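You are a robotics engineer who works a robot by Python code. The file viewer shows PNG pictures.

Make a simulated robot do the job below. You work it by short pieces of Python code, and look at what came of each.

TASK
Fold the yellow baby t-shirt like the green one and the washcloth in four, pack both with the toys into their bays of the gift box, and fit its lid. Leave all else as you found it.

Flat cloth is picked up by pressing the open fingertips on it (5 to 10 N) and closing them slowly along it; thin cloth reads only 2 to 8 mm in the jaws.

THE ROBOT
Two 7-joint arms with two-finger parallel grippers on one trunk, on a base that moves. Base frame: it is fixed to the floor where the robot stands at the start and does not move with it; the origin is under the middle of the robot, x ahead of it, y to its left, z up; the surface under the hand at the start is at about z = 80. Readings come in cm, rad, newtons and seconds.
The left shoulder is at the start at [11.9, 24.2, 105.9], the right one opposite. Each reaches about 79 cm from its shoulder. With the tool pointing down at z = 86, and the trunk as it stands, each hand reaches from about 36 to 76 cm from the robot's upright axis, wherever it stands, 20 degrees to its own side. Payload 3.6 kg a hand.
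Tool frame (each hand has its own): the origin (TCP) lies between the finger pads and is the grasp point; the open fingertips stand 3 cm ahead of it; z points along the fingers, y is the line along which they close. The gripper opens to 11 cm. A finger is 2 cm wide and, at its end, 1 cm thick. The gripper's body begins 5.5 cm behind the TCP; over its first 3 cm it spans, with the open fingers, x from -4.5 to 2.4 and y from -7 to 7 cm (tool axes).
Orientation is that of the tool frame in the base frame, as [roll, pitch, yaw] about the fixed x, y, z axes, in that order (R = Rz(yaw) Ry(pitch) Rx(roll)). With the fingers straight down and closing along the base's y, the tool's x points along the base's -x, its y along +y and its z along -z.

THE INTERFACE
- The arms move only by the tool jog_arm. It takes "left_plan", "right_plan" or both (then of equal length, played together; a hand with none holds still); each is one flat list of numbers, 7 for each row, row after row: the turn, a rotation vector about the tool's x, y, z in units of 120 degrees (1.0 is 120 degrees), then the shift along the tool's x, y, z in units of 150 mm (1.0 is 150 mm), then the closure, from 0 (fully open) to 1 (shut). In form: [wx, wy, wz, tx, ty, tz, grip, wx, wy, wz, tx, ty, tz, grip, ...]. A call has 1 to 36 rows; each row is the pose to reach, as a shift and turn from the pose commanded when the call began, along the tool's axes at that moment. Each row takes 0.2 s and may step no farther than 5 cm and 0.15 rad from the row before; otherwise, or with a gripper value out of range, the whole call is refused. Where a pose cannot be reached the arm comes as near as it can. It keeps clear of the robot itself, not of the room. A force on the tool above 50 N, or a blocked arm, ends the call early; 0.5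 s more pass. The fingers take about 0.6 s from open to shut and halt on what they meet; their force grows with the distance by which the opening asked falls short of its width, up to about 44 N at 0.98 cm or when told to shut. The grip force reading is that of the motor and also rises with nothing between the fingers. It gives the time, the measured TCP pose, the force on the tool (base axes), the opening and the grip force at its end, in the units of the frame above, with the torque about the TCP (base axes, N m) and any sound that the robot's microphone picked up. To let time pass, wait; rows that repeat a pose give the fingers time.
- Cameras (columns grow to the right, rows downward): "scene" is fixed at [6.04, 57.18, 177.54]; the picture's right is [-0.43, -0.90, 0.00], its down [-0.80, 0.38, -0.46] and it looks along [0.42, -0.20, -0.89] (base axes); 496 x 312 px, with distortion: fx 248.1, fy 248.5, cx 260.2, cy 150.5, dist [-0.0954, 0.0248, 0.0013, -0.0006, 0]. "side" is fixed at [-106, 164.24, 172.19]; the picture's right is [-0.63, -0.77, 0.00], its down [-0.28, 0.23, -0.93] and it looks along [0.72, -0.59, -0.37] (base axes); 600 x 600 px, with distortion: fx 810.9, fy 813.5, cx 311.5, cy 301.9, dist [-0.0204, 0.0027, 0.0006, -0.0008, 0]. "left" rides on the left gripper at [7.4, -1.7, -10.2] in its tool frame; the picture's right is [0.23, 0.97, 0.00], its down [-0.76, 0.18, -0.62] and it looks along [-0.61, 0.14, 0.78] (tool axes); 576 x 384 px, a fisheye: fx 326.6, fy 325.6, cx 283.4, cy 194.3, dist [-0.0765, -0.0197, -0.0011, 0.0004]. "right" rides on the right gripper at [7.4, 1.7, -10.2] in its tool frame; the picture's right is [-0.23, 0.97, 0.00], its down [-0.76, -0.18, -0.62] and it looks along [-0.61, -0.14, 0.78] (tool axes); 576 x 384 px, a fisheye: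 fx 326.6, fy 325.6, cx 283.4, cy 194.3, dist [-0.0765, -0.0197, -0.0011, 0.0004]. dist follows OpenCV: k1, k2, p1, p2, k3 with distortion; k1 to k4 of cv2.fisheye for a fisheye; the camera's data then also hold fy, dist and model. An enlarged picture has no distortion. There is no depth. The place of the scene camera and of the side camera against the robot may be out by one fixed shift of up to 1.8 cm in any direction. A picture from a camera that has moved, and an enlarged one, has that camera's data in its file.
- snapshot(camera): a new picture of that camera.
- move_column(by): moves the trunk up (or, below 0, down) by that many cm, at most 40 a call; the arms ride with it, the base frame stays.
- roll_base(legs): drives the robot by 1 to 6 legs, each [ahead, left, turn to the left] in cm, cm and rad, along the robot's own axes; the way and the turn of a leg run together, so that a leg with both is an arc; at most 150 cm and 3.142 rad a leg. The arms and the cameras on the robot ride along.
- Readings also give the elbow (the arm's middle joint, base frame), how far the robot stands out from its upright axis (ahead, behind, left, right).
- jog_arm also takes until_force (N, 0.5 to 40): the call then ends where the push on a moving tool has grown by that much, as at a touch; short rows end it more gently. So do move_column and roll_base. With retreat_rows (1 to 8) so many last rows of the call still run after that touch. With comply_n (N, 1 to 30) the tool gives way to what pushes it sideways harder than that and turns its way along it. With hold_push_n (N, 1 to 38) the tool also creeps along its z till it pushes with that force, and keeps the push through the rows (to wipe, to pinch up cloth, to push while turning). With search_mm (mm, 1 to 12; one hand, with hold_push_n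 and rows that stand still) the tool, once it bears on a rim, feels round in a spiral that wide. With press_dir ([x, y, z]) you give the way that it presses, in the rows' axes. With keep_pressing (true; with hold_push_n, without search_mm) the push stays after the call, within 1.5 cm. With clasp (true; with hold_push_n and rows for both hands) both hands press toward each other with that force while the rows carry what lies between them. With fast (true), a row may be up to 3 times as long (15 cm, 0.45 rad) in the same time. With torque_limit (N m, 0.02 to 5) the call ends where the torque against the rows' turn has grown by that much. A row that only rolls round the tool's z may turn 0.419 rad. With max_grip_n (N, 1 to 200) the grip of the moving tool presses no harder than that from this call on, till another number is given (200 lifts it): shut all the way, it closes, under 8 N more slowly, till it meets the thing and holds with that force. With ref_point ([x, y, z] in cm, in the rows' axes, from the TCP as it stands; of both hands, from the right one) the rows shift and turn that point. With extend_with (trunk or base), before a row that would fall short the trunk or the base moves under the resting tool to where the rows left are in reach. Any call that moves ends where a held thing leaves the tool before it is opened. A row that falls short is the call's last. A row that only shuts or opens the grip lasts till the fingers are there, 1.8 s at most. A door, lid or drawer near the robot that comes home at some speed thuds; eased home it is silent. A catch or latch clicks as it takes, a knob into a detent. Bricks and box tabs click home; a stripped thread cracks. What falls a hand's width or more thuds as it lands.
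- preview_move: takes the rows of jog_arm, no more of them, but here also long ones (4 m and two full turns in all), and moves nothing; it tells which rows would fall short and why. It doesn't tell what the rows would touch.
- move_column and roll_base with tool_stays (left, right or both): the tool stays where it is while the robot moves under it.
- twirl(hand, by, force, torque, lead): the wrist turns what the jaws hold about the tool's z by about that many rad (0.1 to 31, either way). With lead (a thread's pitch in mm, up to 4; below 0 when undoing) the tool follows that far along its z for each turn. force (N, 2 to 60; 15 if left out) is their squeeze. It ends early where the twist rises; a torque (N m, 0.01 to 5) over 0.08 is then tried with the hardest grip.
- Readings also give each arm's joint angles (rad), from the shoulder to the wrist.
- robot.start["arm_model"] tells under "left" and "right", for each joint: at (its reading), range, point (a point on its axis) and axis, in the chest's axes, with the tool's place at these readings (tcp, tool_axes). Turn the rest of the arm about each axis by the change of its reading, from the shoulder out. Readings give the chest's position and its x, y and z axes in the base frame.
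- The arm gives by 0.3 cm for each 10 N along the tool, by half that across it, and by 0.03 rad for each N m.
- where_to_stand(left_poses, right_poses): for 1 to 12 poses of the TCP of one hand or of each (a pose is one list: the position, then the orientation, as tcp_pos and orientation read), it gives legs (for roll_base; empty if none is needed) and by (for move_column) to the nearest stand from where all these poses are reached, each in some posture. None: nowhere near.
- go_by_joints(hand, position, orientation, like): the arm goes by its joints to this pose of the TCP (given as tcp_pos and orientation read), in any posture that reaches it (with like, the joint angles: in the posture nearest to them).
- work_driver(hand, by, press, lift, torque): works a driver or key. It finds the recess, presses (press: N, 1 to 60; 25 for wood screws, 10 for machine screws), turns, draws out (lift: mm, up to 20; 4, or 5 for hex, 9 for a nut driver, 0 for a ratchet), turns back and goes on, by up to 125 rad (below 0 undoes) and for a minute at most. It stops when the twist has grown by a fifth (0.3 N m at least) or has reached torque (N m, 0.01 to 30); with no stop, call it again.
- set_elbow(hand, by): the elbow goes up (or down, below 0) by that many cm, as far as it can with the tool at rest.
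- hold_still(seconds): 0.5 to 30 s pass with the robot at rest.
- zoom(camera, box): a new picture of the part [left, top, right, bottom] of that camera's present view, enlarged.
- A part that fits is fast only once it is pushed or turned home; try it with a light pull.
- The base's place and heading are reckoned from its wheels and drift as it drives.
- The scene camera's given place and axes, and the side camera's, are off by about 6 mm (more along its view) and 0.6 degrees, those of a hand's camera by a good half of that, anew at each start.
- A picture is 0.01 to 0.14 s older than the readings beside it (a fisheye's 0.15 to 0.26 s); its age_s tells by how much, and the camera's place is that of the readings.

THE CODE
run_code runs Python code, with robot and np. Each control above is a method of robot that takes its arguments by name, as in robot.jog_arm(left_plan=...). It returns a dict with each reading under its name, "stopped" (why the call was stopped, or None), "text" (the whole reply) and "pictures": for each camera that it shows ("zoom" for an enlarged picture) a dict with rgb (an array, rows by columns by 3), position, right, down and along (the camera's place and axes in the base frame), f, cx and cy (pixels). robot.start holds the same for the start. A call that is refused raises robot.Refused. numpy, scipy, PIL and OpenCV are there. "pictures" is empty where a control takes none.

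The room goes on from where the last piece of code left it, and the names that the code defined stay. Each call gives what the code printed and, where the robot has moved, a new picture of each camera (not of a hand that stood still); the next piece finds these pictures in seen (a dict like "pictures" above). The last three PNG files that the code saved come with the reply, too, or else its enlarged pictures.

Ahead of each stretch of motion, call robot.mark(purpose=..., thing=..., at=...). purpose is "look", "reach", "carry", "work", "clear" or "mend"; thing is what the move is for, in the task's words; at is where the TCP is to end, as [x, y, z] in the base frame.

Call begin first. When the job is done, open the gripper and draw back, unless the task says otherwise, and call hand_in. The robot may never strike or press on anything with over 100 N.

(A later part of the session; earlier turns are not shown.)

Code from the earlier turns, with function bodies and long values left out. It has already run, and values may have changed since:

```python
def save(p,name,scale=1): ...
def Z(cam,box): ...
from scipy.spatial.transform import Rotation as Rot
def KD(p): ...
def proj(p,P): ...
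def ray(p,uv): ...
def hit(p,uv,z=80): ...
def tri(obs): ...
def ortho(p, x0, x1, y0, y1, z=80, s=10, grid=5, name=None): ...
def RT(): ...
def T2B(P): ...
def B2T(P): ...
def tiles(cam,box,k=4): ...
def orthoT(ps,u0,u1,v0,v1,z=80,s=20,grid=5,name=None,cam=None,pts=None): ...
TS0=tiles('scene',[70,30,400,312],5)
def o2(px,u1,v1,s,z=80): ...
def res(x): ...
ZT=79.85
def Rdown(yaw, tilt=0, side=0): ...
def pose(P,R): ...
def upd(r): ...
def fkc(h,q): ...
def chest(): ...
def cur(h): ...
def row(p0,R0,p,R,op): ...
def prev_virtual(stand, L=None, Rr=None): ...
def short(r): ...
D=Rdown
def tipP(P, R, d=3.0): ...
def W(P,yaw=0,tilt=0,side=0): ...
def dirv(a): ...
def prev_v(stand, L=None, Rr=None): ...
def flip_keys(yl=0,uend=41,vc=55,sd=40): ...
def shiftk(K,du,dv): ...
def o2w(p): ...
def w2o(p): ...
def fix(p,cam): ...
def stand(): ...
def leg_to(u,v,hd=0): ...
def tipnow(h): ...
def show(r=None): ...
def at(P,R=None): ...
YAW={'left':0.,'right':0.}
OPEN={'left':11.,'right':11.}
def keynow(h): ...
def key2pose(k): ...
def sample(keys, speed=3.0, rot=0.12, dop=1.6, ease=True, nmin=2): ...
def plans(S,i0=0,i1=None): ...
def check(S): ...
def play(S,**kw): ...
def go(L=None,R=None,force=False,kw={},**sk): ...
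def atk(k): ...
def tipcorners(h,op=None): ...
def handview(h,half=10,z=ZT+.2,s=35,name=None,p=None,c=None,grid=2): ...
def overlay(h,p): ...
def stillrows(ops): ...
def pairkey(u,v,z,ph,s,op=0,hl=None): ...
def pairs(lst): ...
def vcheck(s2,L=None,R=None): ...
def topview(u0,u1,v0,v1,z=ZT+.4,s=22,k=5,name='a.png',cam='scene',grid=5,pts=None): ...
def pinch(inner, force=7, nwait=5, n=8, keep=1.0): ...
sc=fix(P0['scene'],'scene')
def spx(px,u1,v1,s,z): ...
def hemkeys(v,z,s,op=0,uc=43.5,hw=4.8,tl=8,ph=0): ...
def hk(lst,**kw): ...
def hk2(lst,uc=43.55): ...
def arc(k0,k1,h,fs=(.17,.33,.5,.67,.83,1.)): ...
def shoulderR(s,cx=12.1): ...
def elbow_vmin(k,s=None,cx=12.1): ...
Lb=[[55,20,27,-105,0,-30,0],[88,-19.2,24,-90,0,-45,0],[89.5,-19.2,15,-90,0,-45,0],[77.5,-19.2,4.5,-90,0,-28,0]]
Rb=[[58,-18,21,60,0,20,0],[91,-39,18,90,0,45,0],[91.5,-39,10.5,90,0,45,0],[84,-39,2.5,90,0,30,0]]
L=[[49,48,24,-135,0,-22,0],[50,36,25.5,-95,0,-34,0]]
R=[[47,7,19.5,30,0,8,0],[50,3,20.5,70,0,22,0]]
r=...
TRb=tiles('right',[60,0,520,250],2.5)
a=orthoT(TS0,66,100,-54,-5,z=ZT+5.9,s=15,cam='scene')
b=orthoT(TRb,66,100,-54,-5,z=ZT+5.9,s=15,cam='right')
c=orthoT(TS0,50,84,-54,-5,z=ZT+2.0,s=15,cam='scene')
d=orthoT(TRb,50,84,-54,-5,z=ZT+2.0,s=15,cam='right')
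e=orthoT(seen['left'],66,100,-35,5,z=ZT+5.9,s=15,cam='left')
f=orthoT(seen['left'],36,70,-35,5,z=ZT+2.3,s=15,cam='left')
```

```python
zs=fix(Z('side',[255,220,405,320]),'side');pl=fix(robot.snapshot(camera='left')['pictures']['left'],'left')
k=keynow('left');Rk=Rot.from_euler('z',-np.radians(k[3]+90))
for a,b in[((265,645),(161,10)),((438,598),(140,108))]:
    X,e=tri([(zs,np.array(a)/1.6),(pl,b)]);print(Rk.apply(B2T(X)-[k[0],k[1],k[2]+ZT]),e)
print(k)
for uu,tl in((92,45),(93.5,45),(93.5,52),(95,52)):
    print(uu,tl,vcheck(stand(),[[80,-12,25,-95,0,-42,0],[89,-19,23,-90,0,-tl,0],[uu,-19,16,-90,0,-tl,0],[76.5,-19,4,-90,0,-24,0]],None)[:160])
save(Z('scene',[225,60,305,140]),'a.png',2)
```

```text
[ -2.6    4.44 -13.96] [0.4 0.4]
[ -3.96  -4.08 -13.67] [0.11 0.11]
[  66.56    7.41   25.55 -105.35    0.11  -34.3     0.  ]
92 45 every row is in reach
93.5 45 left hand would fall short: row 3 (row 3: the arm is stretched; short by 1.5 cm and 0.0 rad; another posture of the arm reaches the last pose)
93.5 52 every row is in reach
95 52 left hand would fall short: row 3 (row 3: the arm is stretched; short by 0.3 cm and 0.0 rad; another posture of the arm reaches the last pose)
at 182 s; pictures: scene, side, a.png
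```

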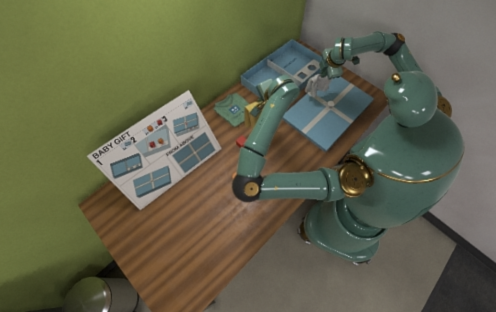

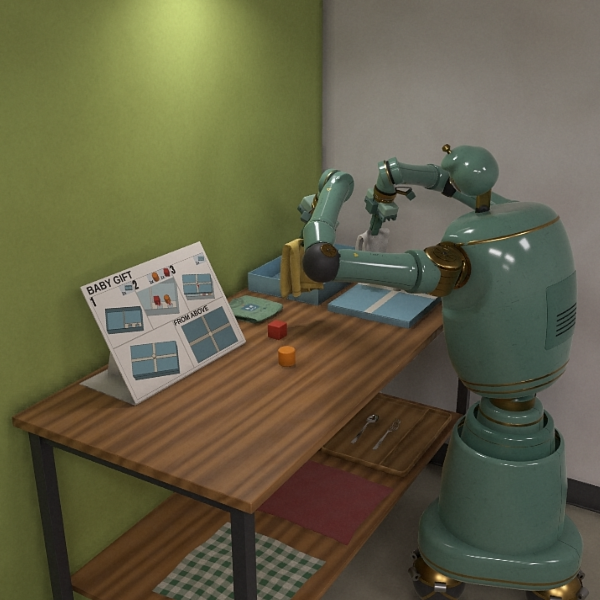

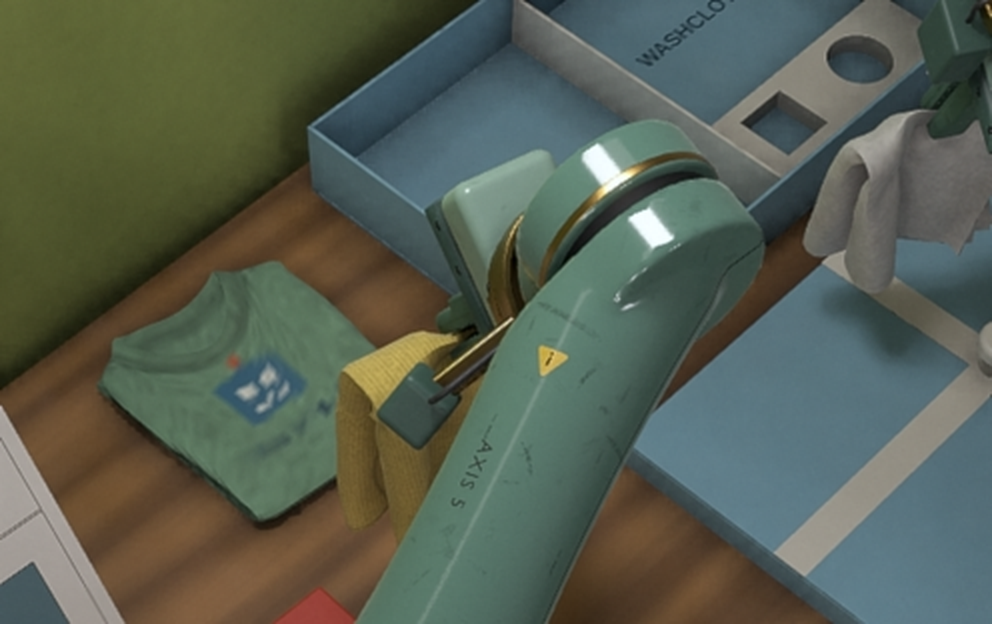

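```python
L=[[78,-8,25.5,-97,0,-42,0],[88,-18.6,24,-90,0,-49,0],[90.3,-19.1,19.5,-90,0,-52,0],[93.8,-19.1,16.3,-90,0,-53,0]]
R=[[73,-34,20.5,80,0,32,0],[85,-39,19.5,90,0,43,0],[88,-39,18.5,90,0,46,0],[89.5,-39,17.5,90,0,48,0]]
print([elbow_vmin(k) for k in R])
robot.mark(purpose='carry',thing='yellow baby t-shirt',at=atk([76.7,-19.1,3.8,-90,0,-24,0]))
r=go(L,R,speed=2.2,rot=.1)
save(Z('scene',[235,35,335,115]),'a.png',2);save(Z('side',[240,205,390,315]),'b.png',1.6);save(Z('left',[50,0,400,260]),'c.png',1.4)
```

```text
[-53.2, -51.3, -49.3, -48.3]
rows 22 | every row is in reach
left joints allow a turn about the tool's z of : [2.793, -3.316]
right joints allow a turn about the tool's z of : [4.538, -2.094]
left tip [ 93.76 -19.09  96.13] F [ 0.55 -0.53  2.1 ] open 0.53 gf 28.3 q [ 1.9  -0.1  -1.51  0.54  1.15 -1.24 -0.22] elb [ 54.57   0.11 107.58]
right tip [ 89.48 -38.98  97.4 ] F [-0.16 -0.15  0.2 ] open 0.28 gf 43.8 q [ 1.68  0.16 -0.78  0.86  1.06 -1.39 -0.89] elb [ 46.49 -44.61 102.49]
t 187.1 stand [  9.09  -9.76 -10.44] chest [ 19.2  -11.79 106.4 ] [-17.8, 58.5]
at 188 s; pictures: scene, right, left, side, a.png, b.png, c.png
```

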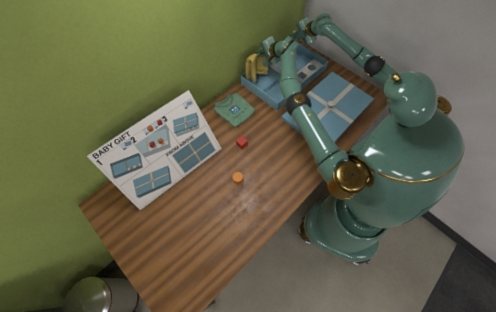

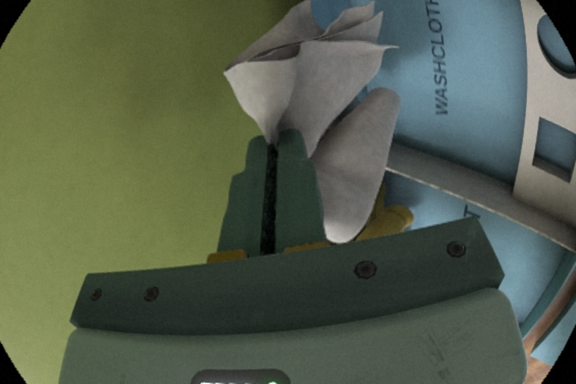

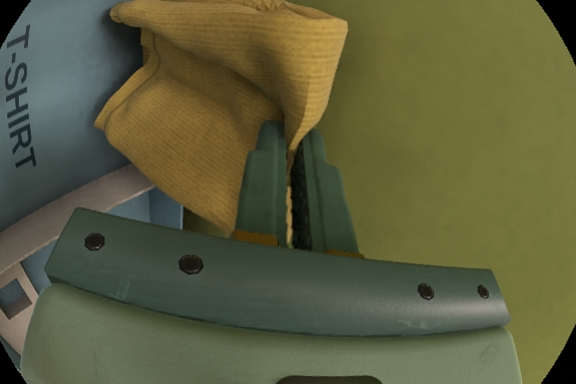

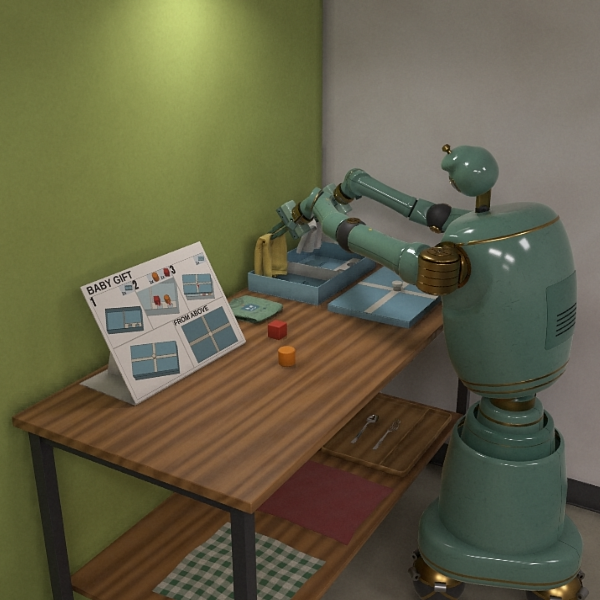

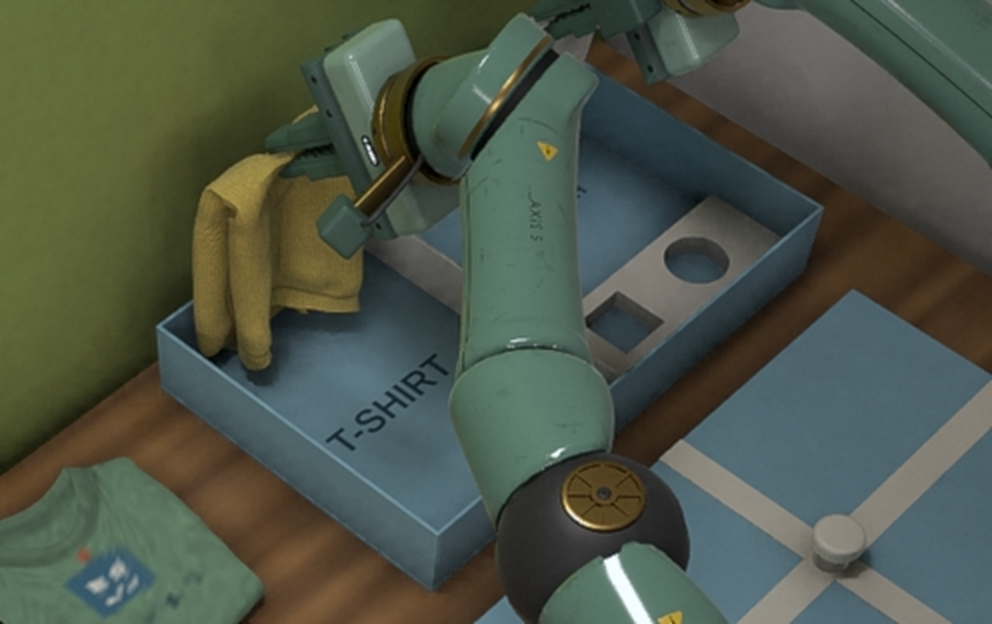

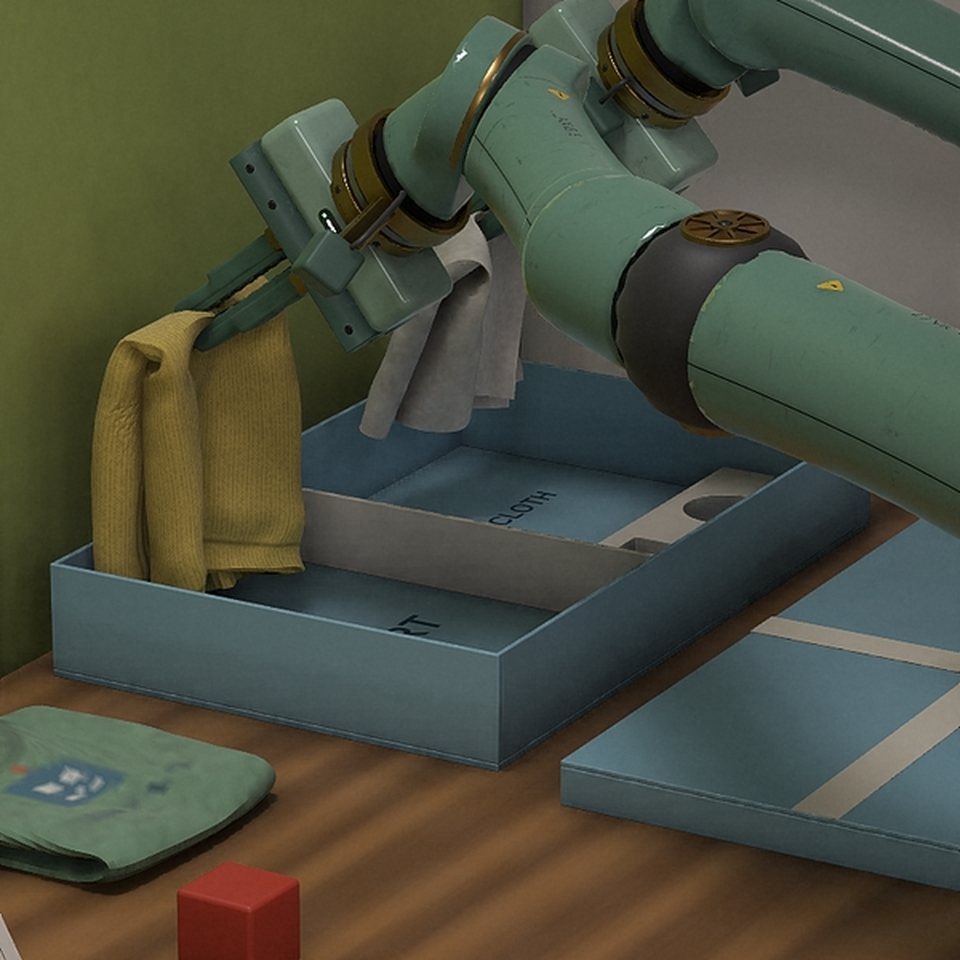

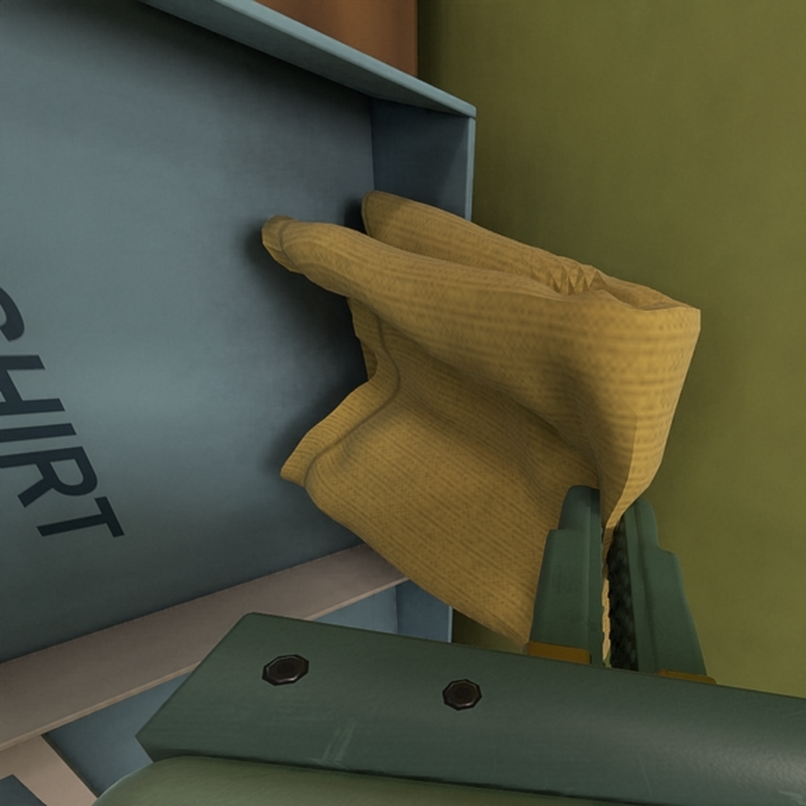

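```python
L=[[93.2,-19.1,14.7,-90,0,-53,0],[91,-19.1,12.4,-90,0,-51,0],[87,-19.1,9.0,-90,0,-46,0],[84,-19.1,6.8,-90,0,-41,0]]
r=go(L,None,speed=1.5,rot=.1)
save(Z('scene',[235,35,335,115]),'a.png',2);save(Z('side',[240,225,350,315]),'b.png',1.6);save(Z('left',[100,0,480,260]),'c.png',1.6)
```

```text
rows 11 | every row is in reach
left joints allow a turn about the tool's z of : [3.142, -3.491]
left tip [ 84.01 -19.05  86.61] F [0.44 0.05 1.4 ] open 0.53 gf 28.1 q [ 1.79  0.12 -1.55  1.14  1.28 -1.57  0.19] elb [ 56.33   6.73 104.  ]
right tip [ 89.48 -39.    97.34] F [-0.16 -0.15  0.4 ] open 0.28 gf 44.1 q [ 1.68  0.16 -0.79  0.85  1.06 -1.39 -0.89] elb [ 46.41 -44.56 102.5 ]
t 190.0 stand [  9.09  -9.76 -10.44] chest [ 19.18 -11.8  106.44] [-17.8, 58.5]
at 190 s; pictures: scene, left, side, a.png, b.png, c.png
```

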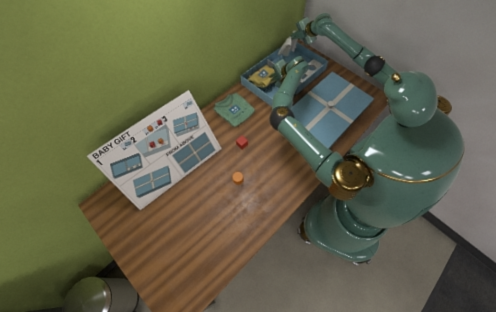

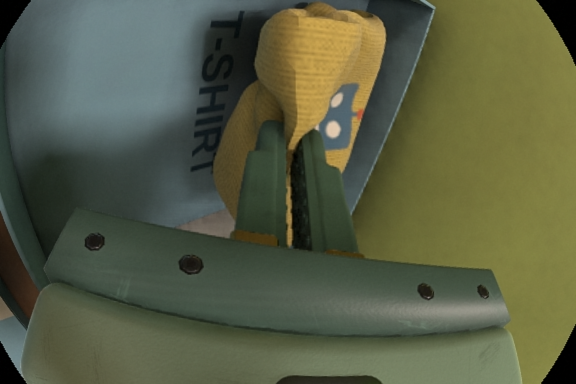

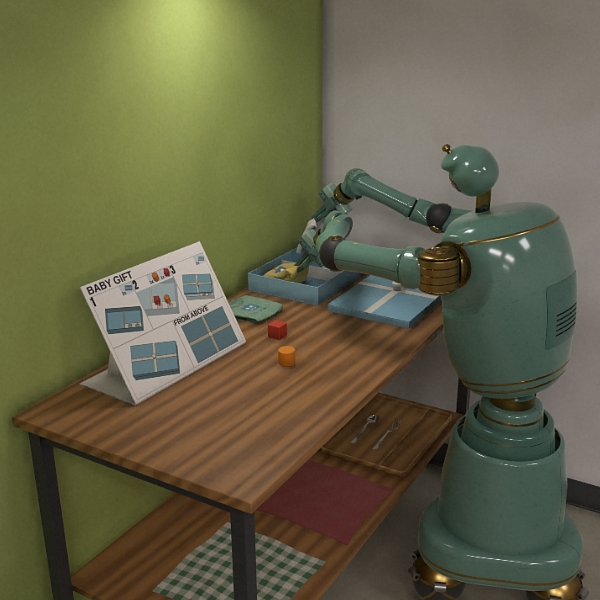

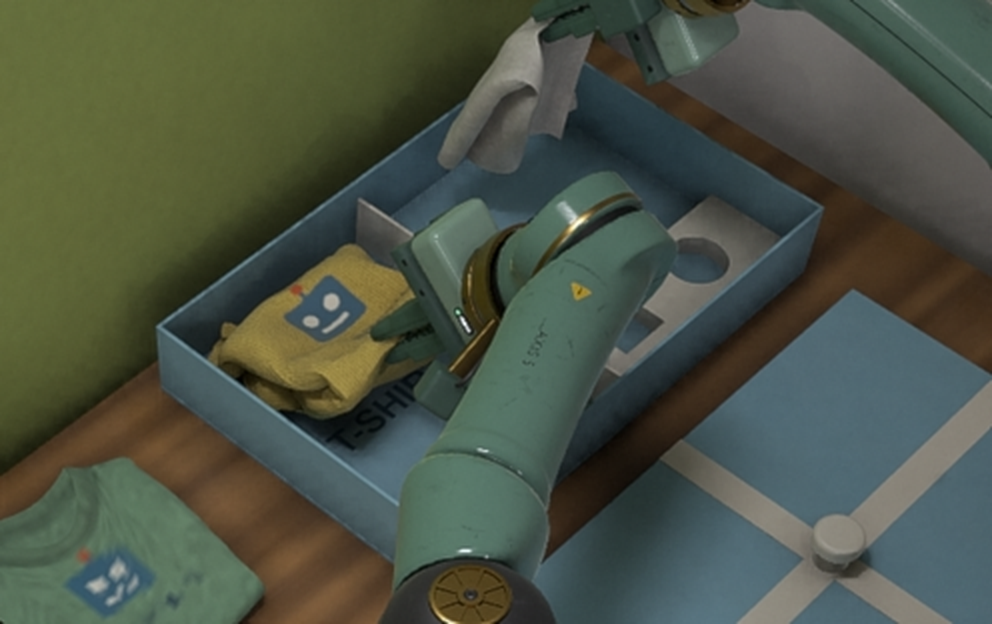

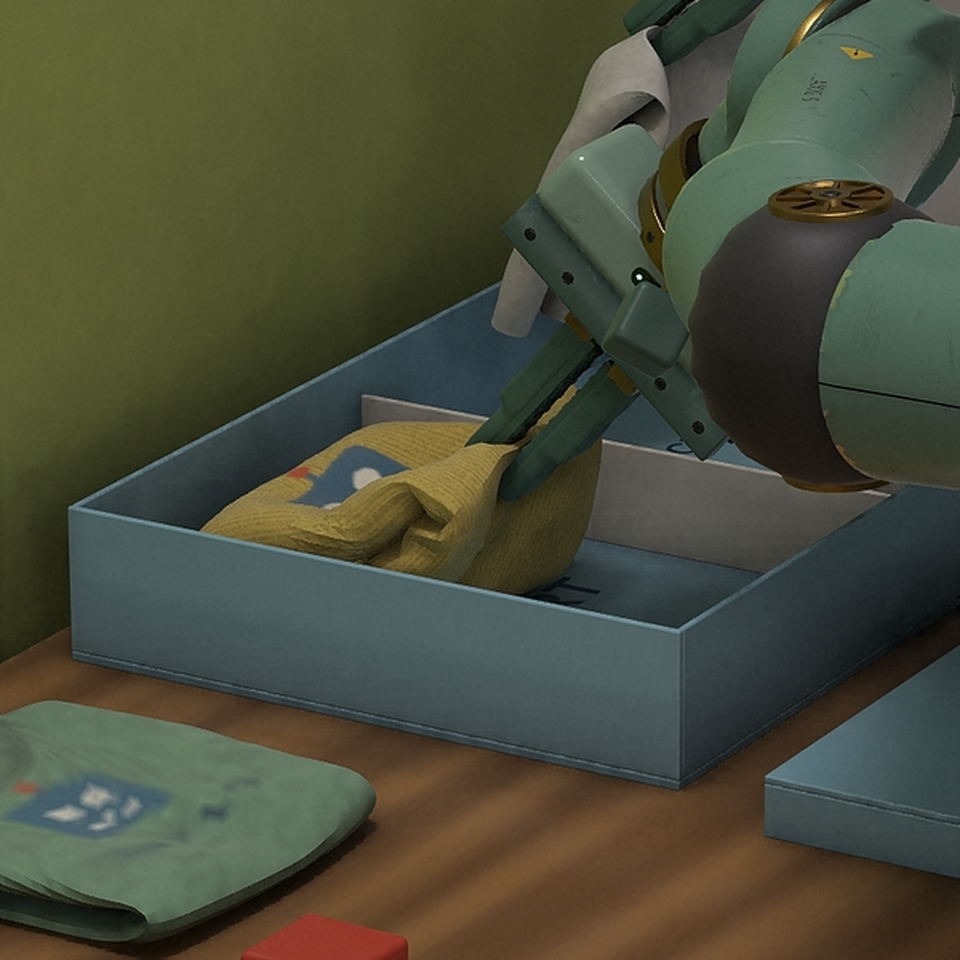

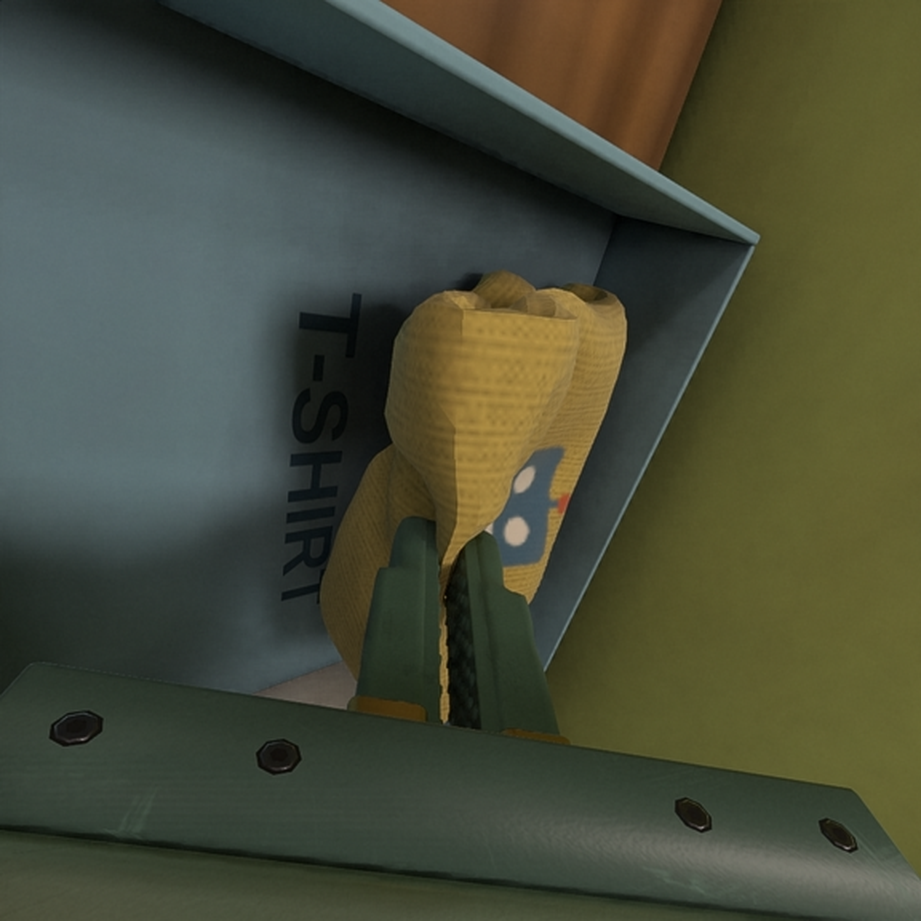

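```python
L=[[80,-19.1,5.2,-90,0,-33,0],[76.3,-19.1,3.6,-90,0,-25,0]]
r=go(L,None,speed=1.3,rot=.1)
save(Z('scene',[235,45,315,115]),'a.png',2);save(Z('side',[240,225,350,315]),'b.png',1.6);save(Z('left',[150,0,520,260]),'c.png',1.6)
```

```text
rows 8 | every row is in reach
left joints allow a turn about the tool's z of : [3.142, -2.618]
left tip [ 76.33 -19.1   83.45] F [ 0.43 -0.27  1.1 ] open 0.53 gf 28.2 q [ 1.78  0.16 -1.54  1.28  1.61 -1.75  0.29] elb [ 56.49   7.97 103.7 ]
right tip [ 89.48 -38.99  97.34] F [ 0.09 -0.04  0.5 ] open 0.28 gf 44.3 q [ 1.68  0.16 -0.79  0.86  1.06 -1.39 -0.89] elb [ 46.5  -44.61 102.49]
t 192.1 stand [  9.09  -9.76 -10.44] chest [ 19.21 -11.79 106.39] [-17.8, 58.5]
at 193 s; pictures: scene, left, side, a.png, b.png, c.png
```

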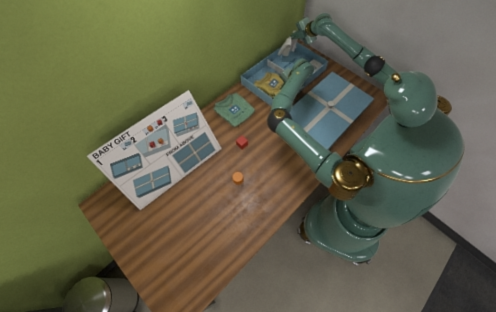

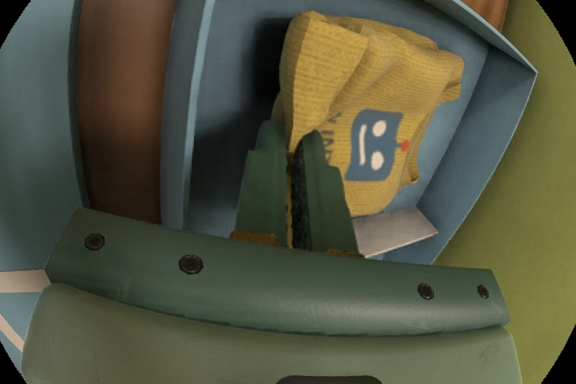

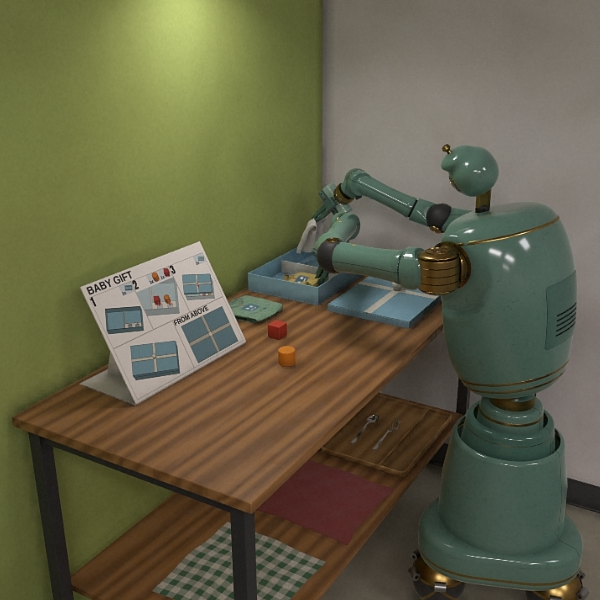

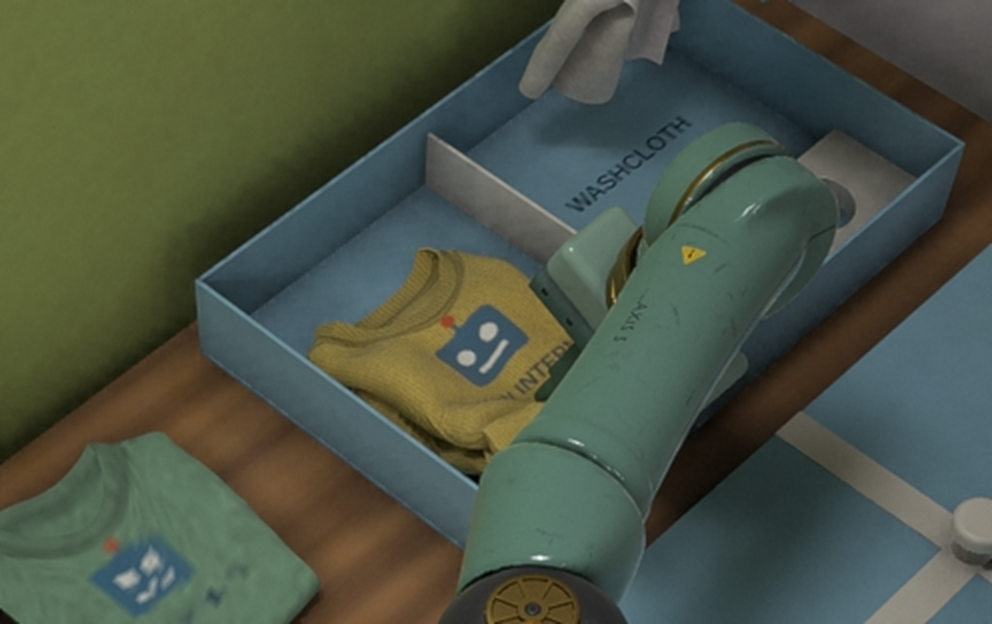

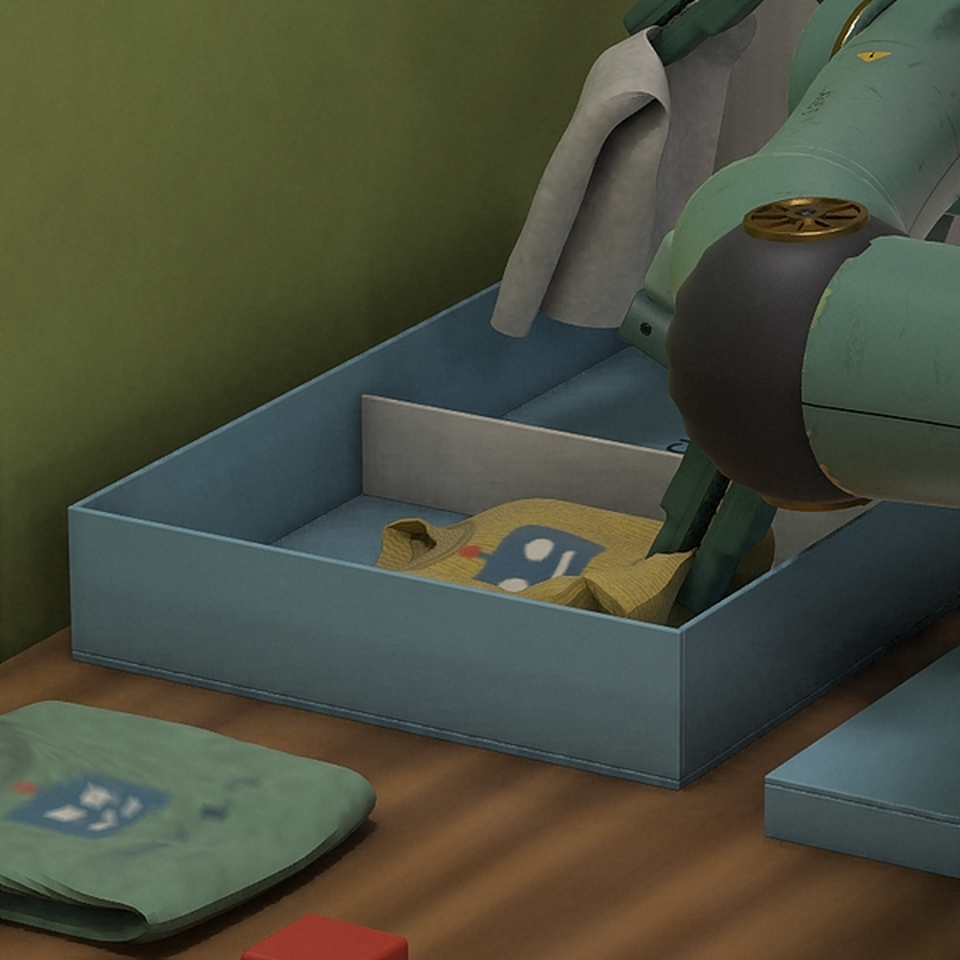

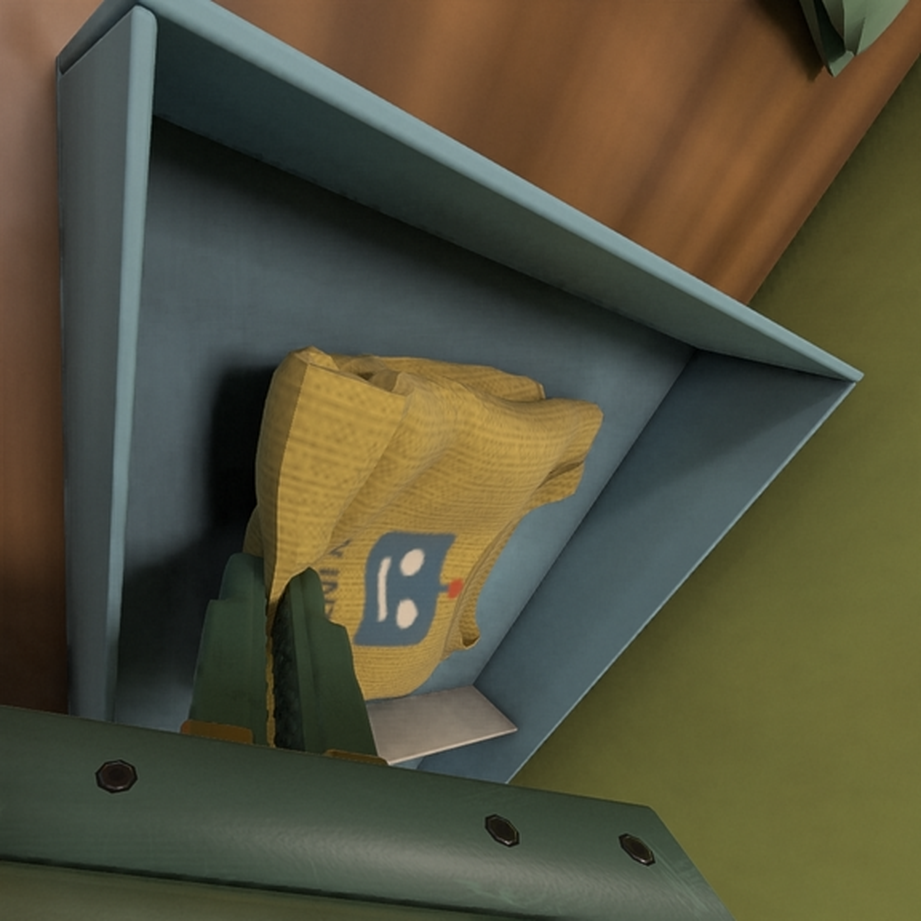

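```python
L=[[76.2,-19.1,2.9,-90,0,-23,0],[75.9,-19.1,3.0,-90,0,-16,2.2],[75.3,-19.1,3.6,-90,0,-8,2.4],[75.2,-19.0,9,-90,0,-10,2.4],[68,-2,15,-100,0,-12,3],[58,12,17,-110,0,-5,4]]
robot.mark(purpose='clear',thing='yellow baby t-shirt',at=atk(L[-1]))
S=sample({'left':L},speed=3,rot=.1,dop=.9)
if check(S): r=play(S)
topview(68,100,-54,15,z=ZT+2,s=22,name='a.png',k=6);save(Z('side',[240,235,340,315]),'b.png',1.6)
```

```text
rows 20 | every row is in reach
left joints allow a turn about the tool's z of : [3.316, -3.142]
left tip [57.91 11.87 97.09] F [ 0.42 -0.59  0.5 ] open 3.95 gf 0.0 q [ 2.1   1.21 -1.38  2.17  2.64 -2.27  0.08] elb [ 43.5   36.95 109.8 ]
right tip [ 89.47 -38.98  97.41] F [ 0.02 -0.22  0.1 ] open 0.28 gf 43.8 q [ 1.68  0.16 -0.79  0.86  1.06 -1.39 -0.89] elb [ 46.4  -44.58 102.4 ]
t 197.2 stand [  9.09  -9.76 -10.44] chest [ 19.18 -11.77 106.4 ] [-17.8, 58.5]
at 197 s; pictures: scene, left, side, a.png, b.png
```

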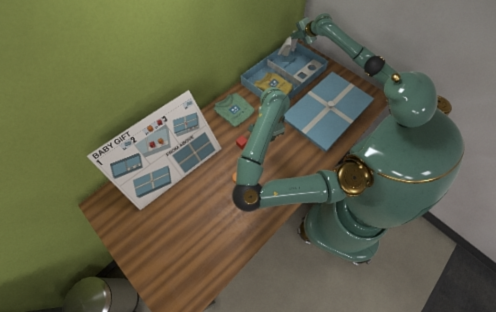

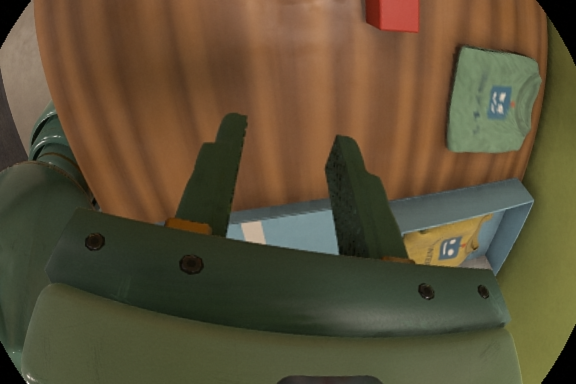

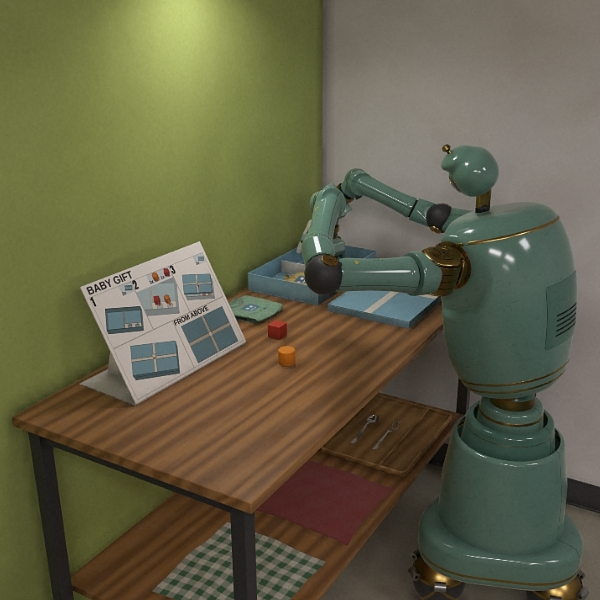

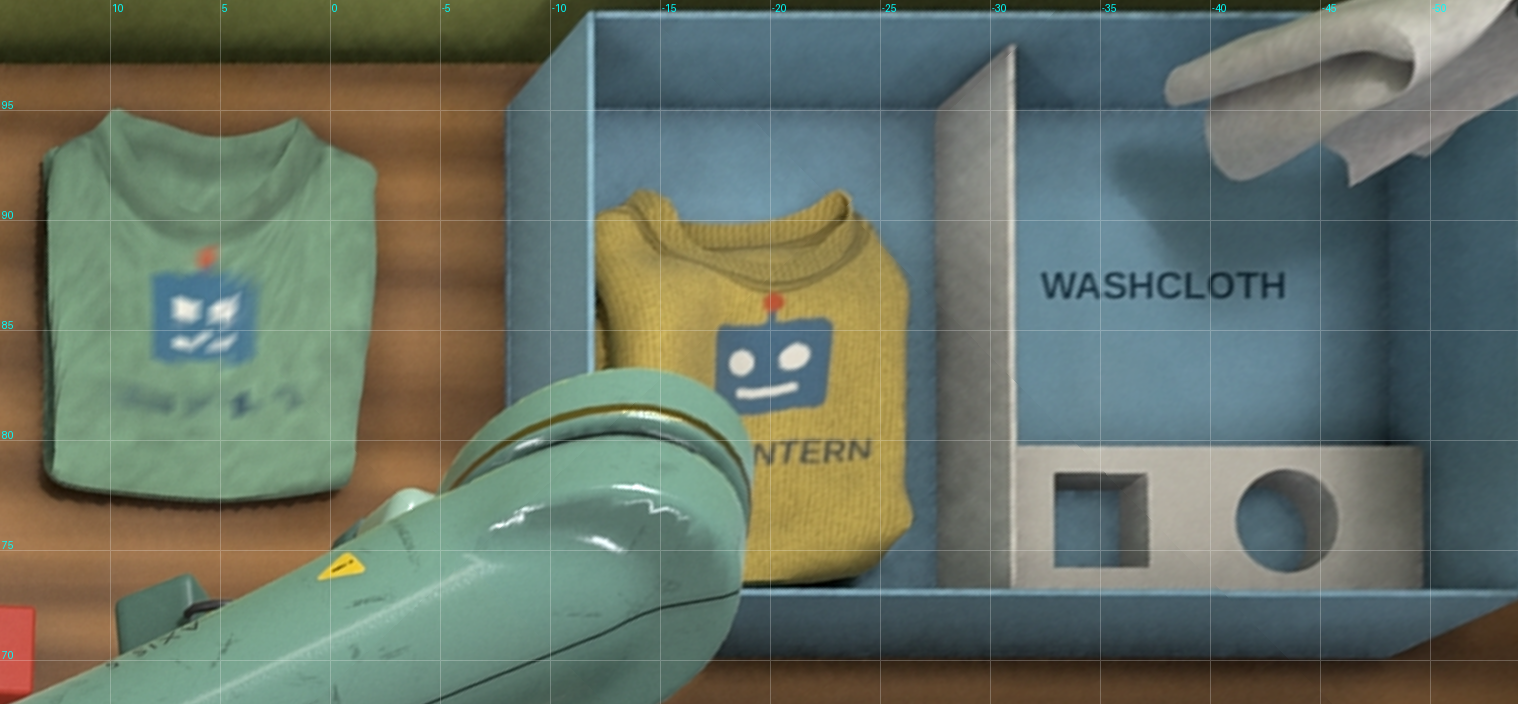

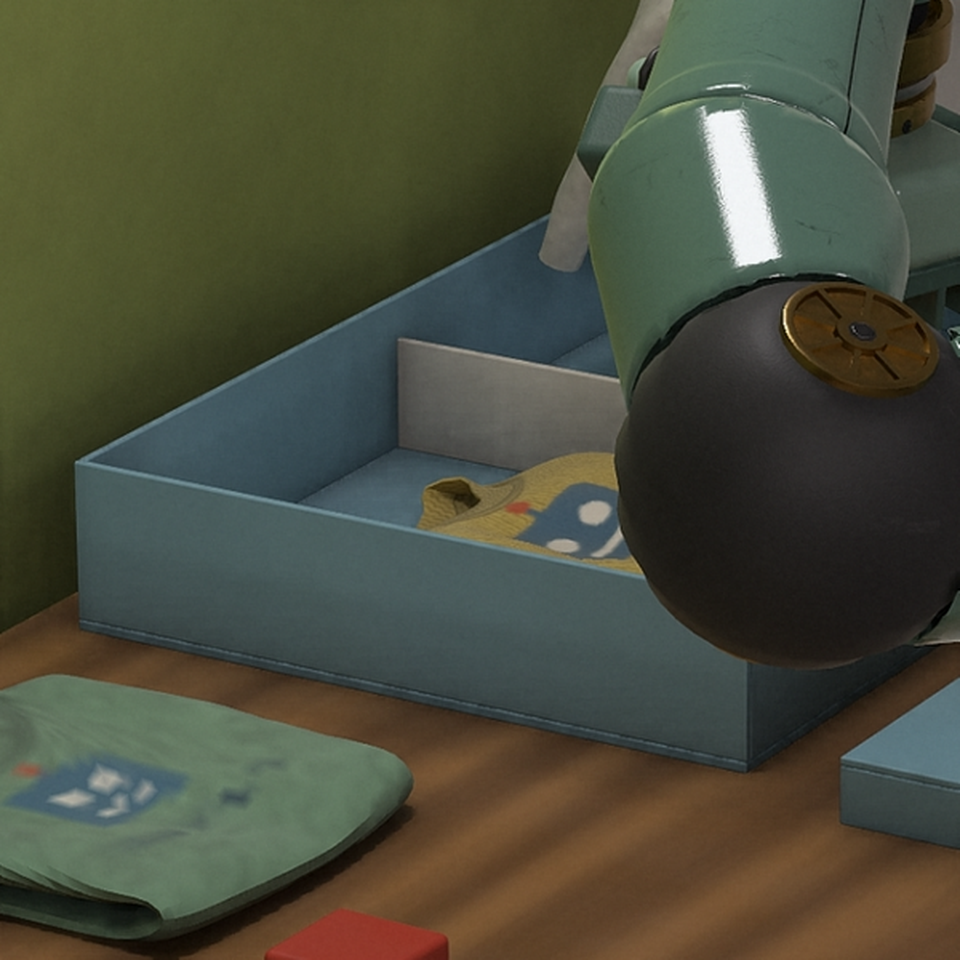

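```python
pr=fix(robot.snapshot(camera='right')['pictures']['right'],'right');k=keynow('right');print(k)
for a,b in[((388,90),(1240,178)),((398,47),(1350,184))]:
    X,e=tri([(pr,a),(sc,spx(b,100,15,22,ZT+2))]);print(B2T(X)-[k[0],k[1],k[2]+ZT],e)
zs=fix(Z('side',[240,235,340,315]),'side')
X,e=tri([(zs,np.array((560,268))/1.6),(sc,spx((1172,95),100,15,22,ZT+2))]);print(B2T(X)-[k[0],k[1],k[2]+ZT],e)
X,e=tri([(zs,np.array((518,509))/1.6),(sc,spx((773,301),100,15,22,ZT+2))]);print('dot',B2T(X)-[0,0,ZT],e)
X,e=tri([(zs,np.array((594,513))/1.6),(sc,spx((795,355),100,15,22,ZT+2))]);print('eye',B2T(X)-[0,0,ZT],e)
save(Z('right',[190,0,450,260]),'a.png',1.6);save(Z('scene',[262,25,322,75]),'b.png',2)
for uu,tl in((92,48),(93,52),(94,55)):
    print(uu,tl,vcheck(stand(),None,[[uu,-39.5,12,90,0,tl,0],[84,-39.5,2.5,90,0,30,0]])[:160])
```

```text
[ 89.47 -38.98  17.56  90.04  -0.17  47.88   0.  ]
[  0.34   1.45 -11.18] [0.74 0.74]
[ -0.99  -2.21 -10.29] [0.36 0.36]
[  3.5    4.28 -11.73] [0.05 0.05]
dot [ 85.67 -19.44   2.95] [0.05 0.05]
eye [ 83.27 -20.44   2.94] [0.03 0.03]
92 48 every row is in reach
93 52 every row is in reach
94 55 every row is in reach
at 197 s; pictures: scene, side, a.png, b.png
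```

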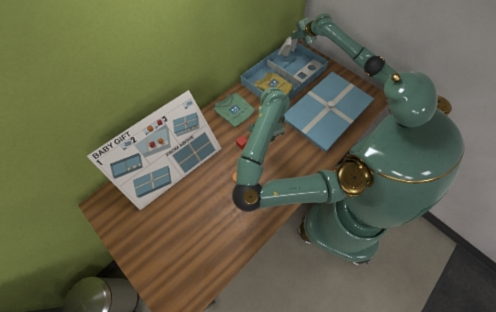

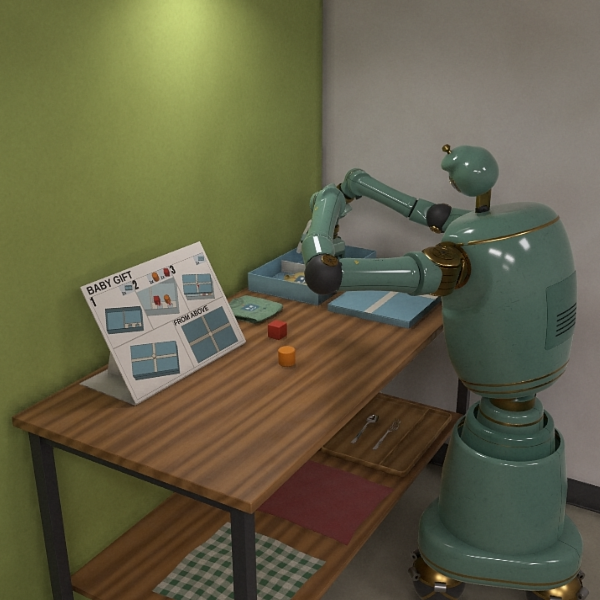

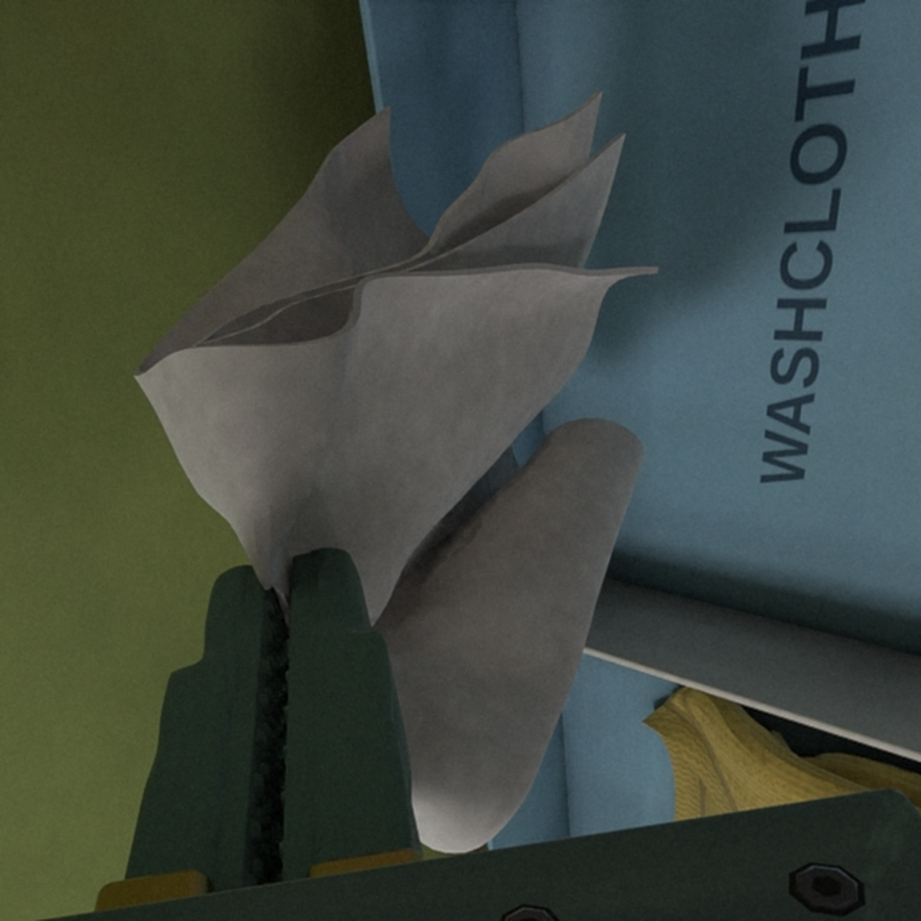

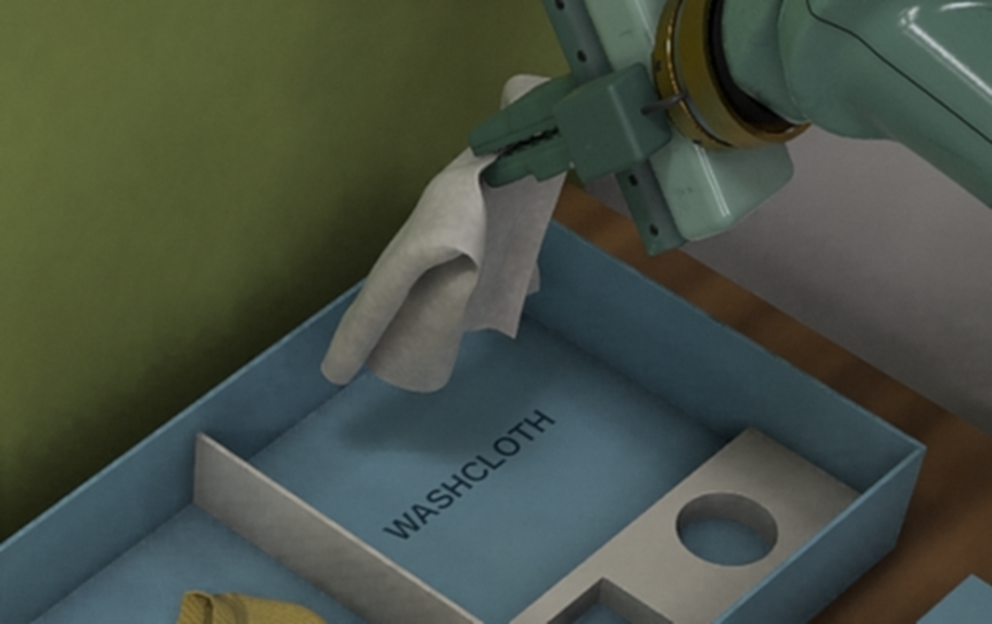

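```python
print(keynow('right'), keynow('left'), stand(), OPEN, YAW)
```

```text
[ 89.47 -38.98  17.56  90.04  -0.17  47.88   0.  ] [  57.91   11.87   17.24 -109.76    0.     -5.19    4.  ] [  9.09  -9.76 -10.44] {'left': np.float64(3.9999999999999996), 'right': np.float64(0.0)} {'left': np.float64(-110.0), 'right': np.float64(90.0)}
at 197 s; pictures: none, as the robot has not moved
```

```python
save(Z('side',[240,205,360,315]),'a.png')
save(Z('scene',[235,35,335,115]),'b.png')
save(robot.snapshot(camera='right')['pictures']['right'],'c.png',1.6)
```

```text
at 197 s; pictures: a.png, b.png, c.png
```

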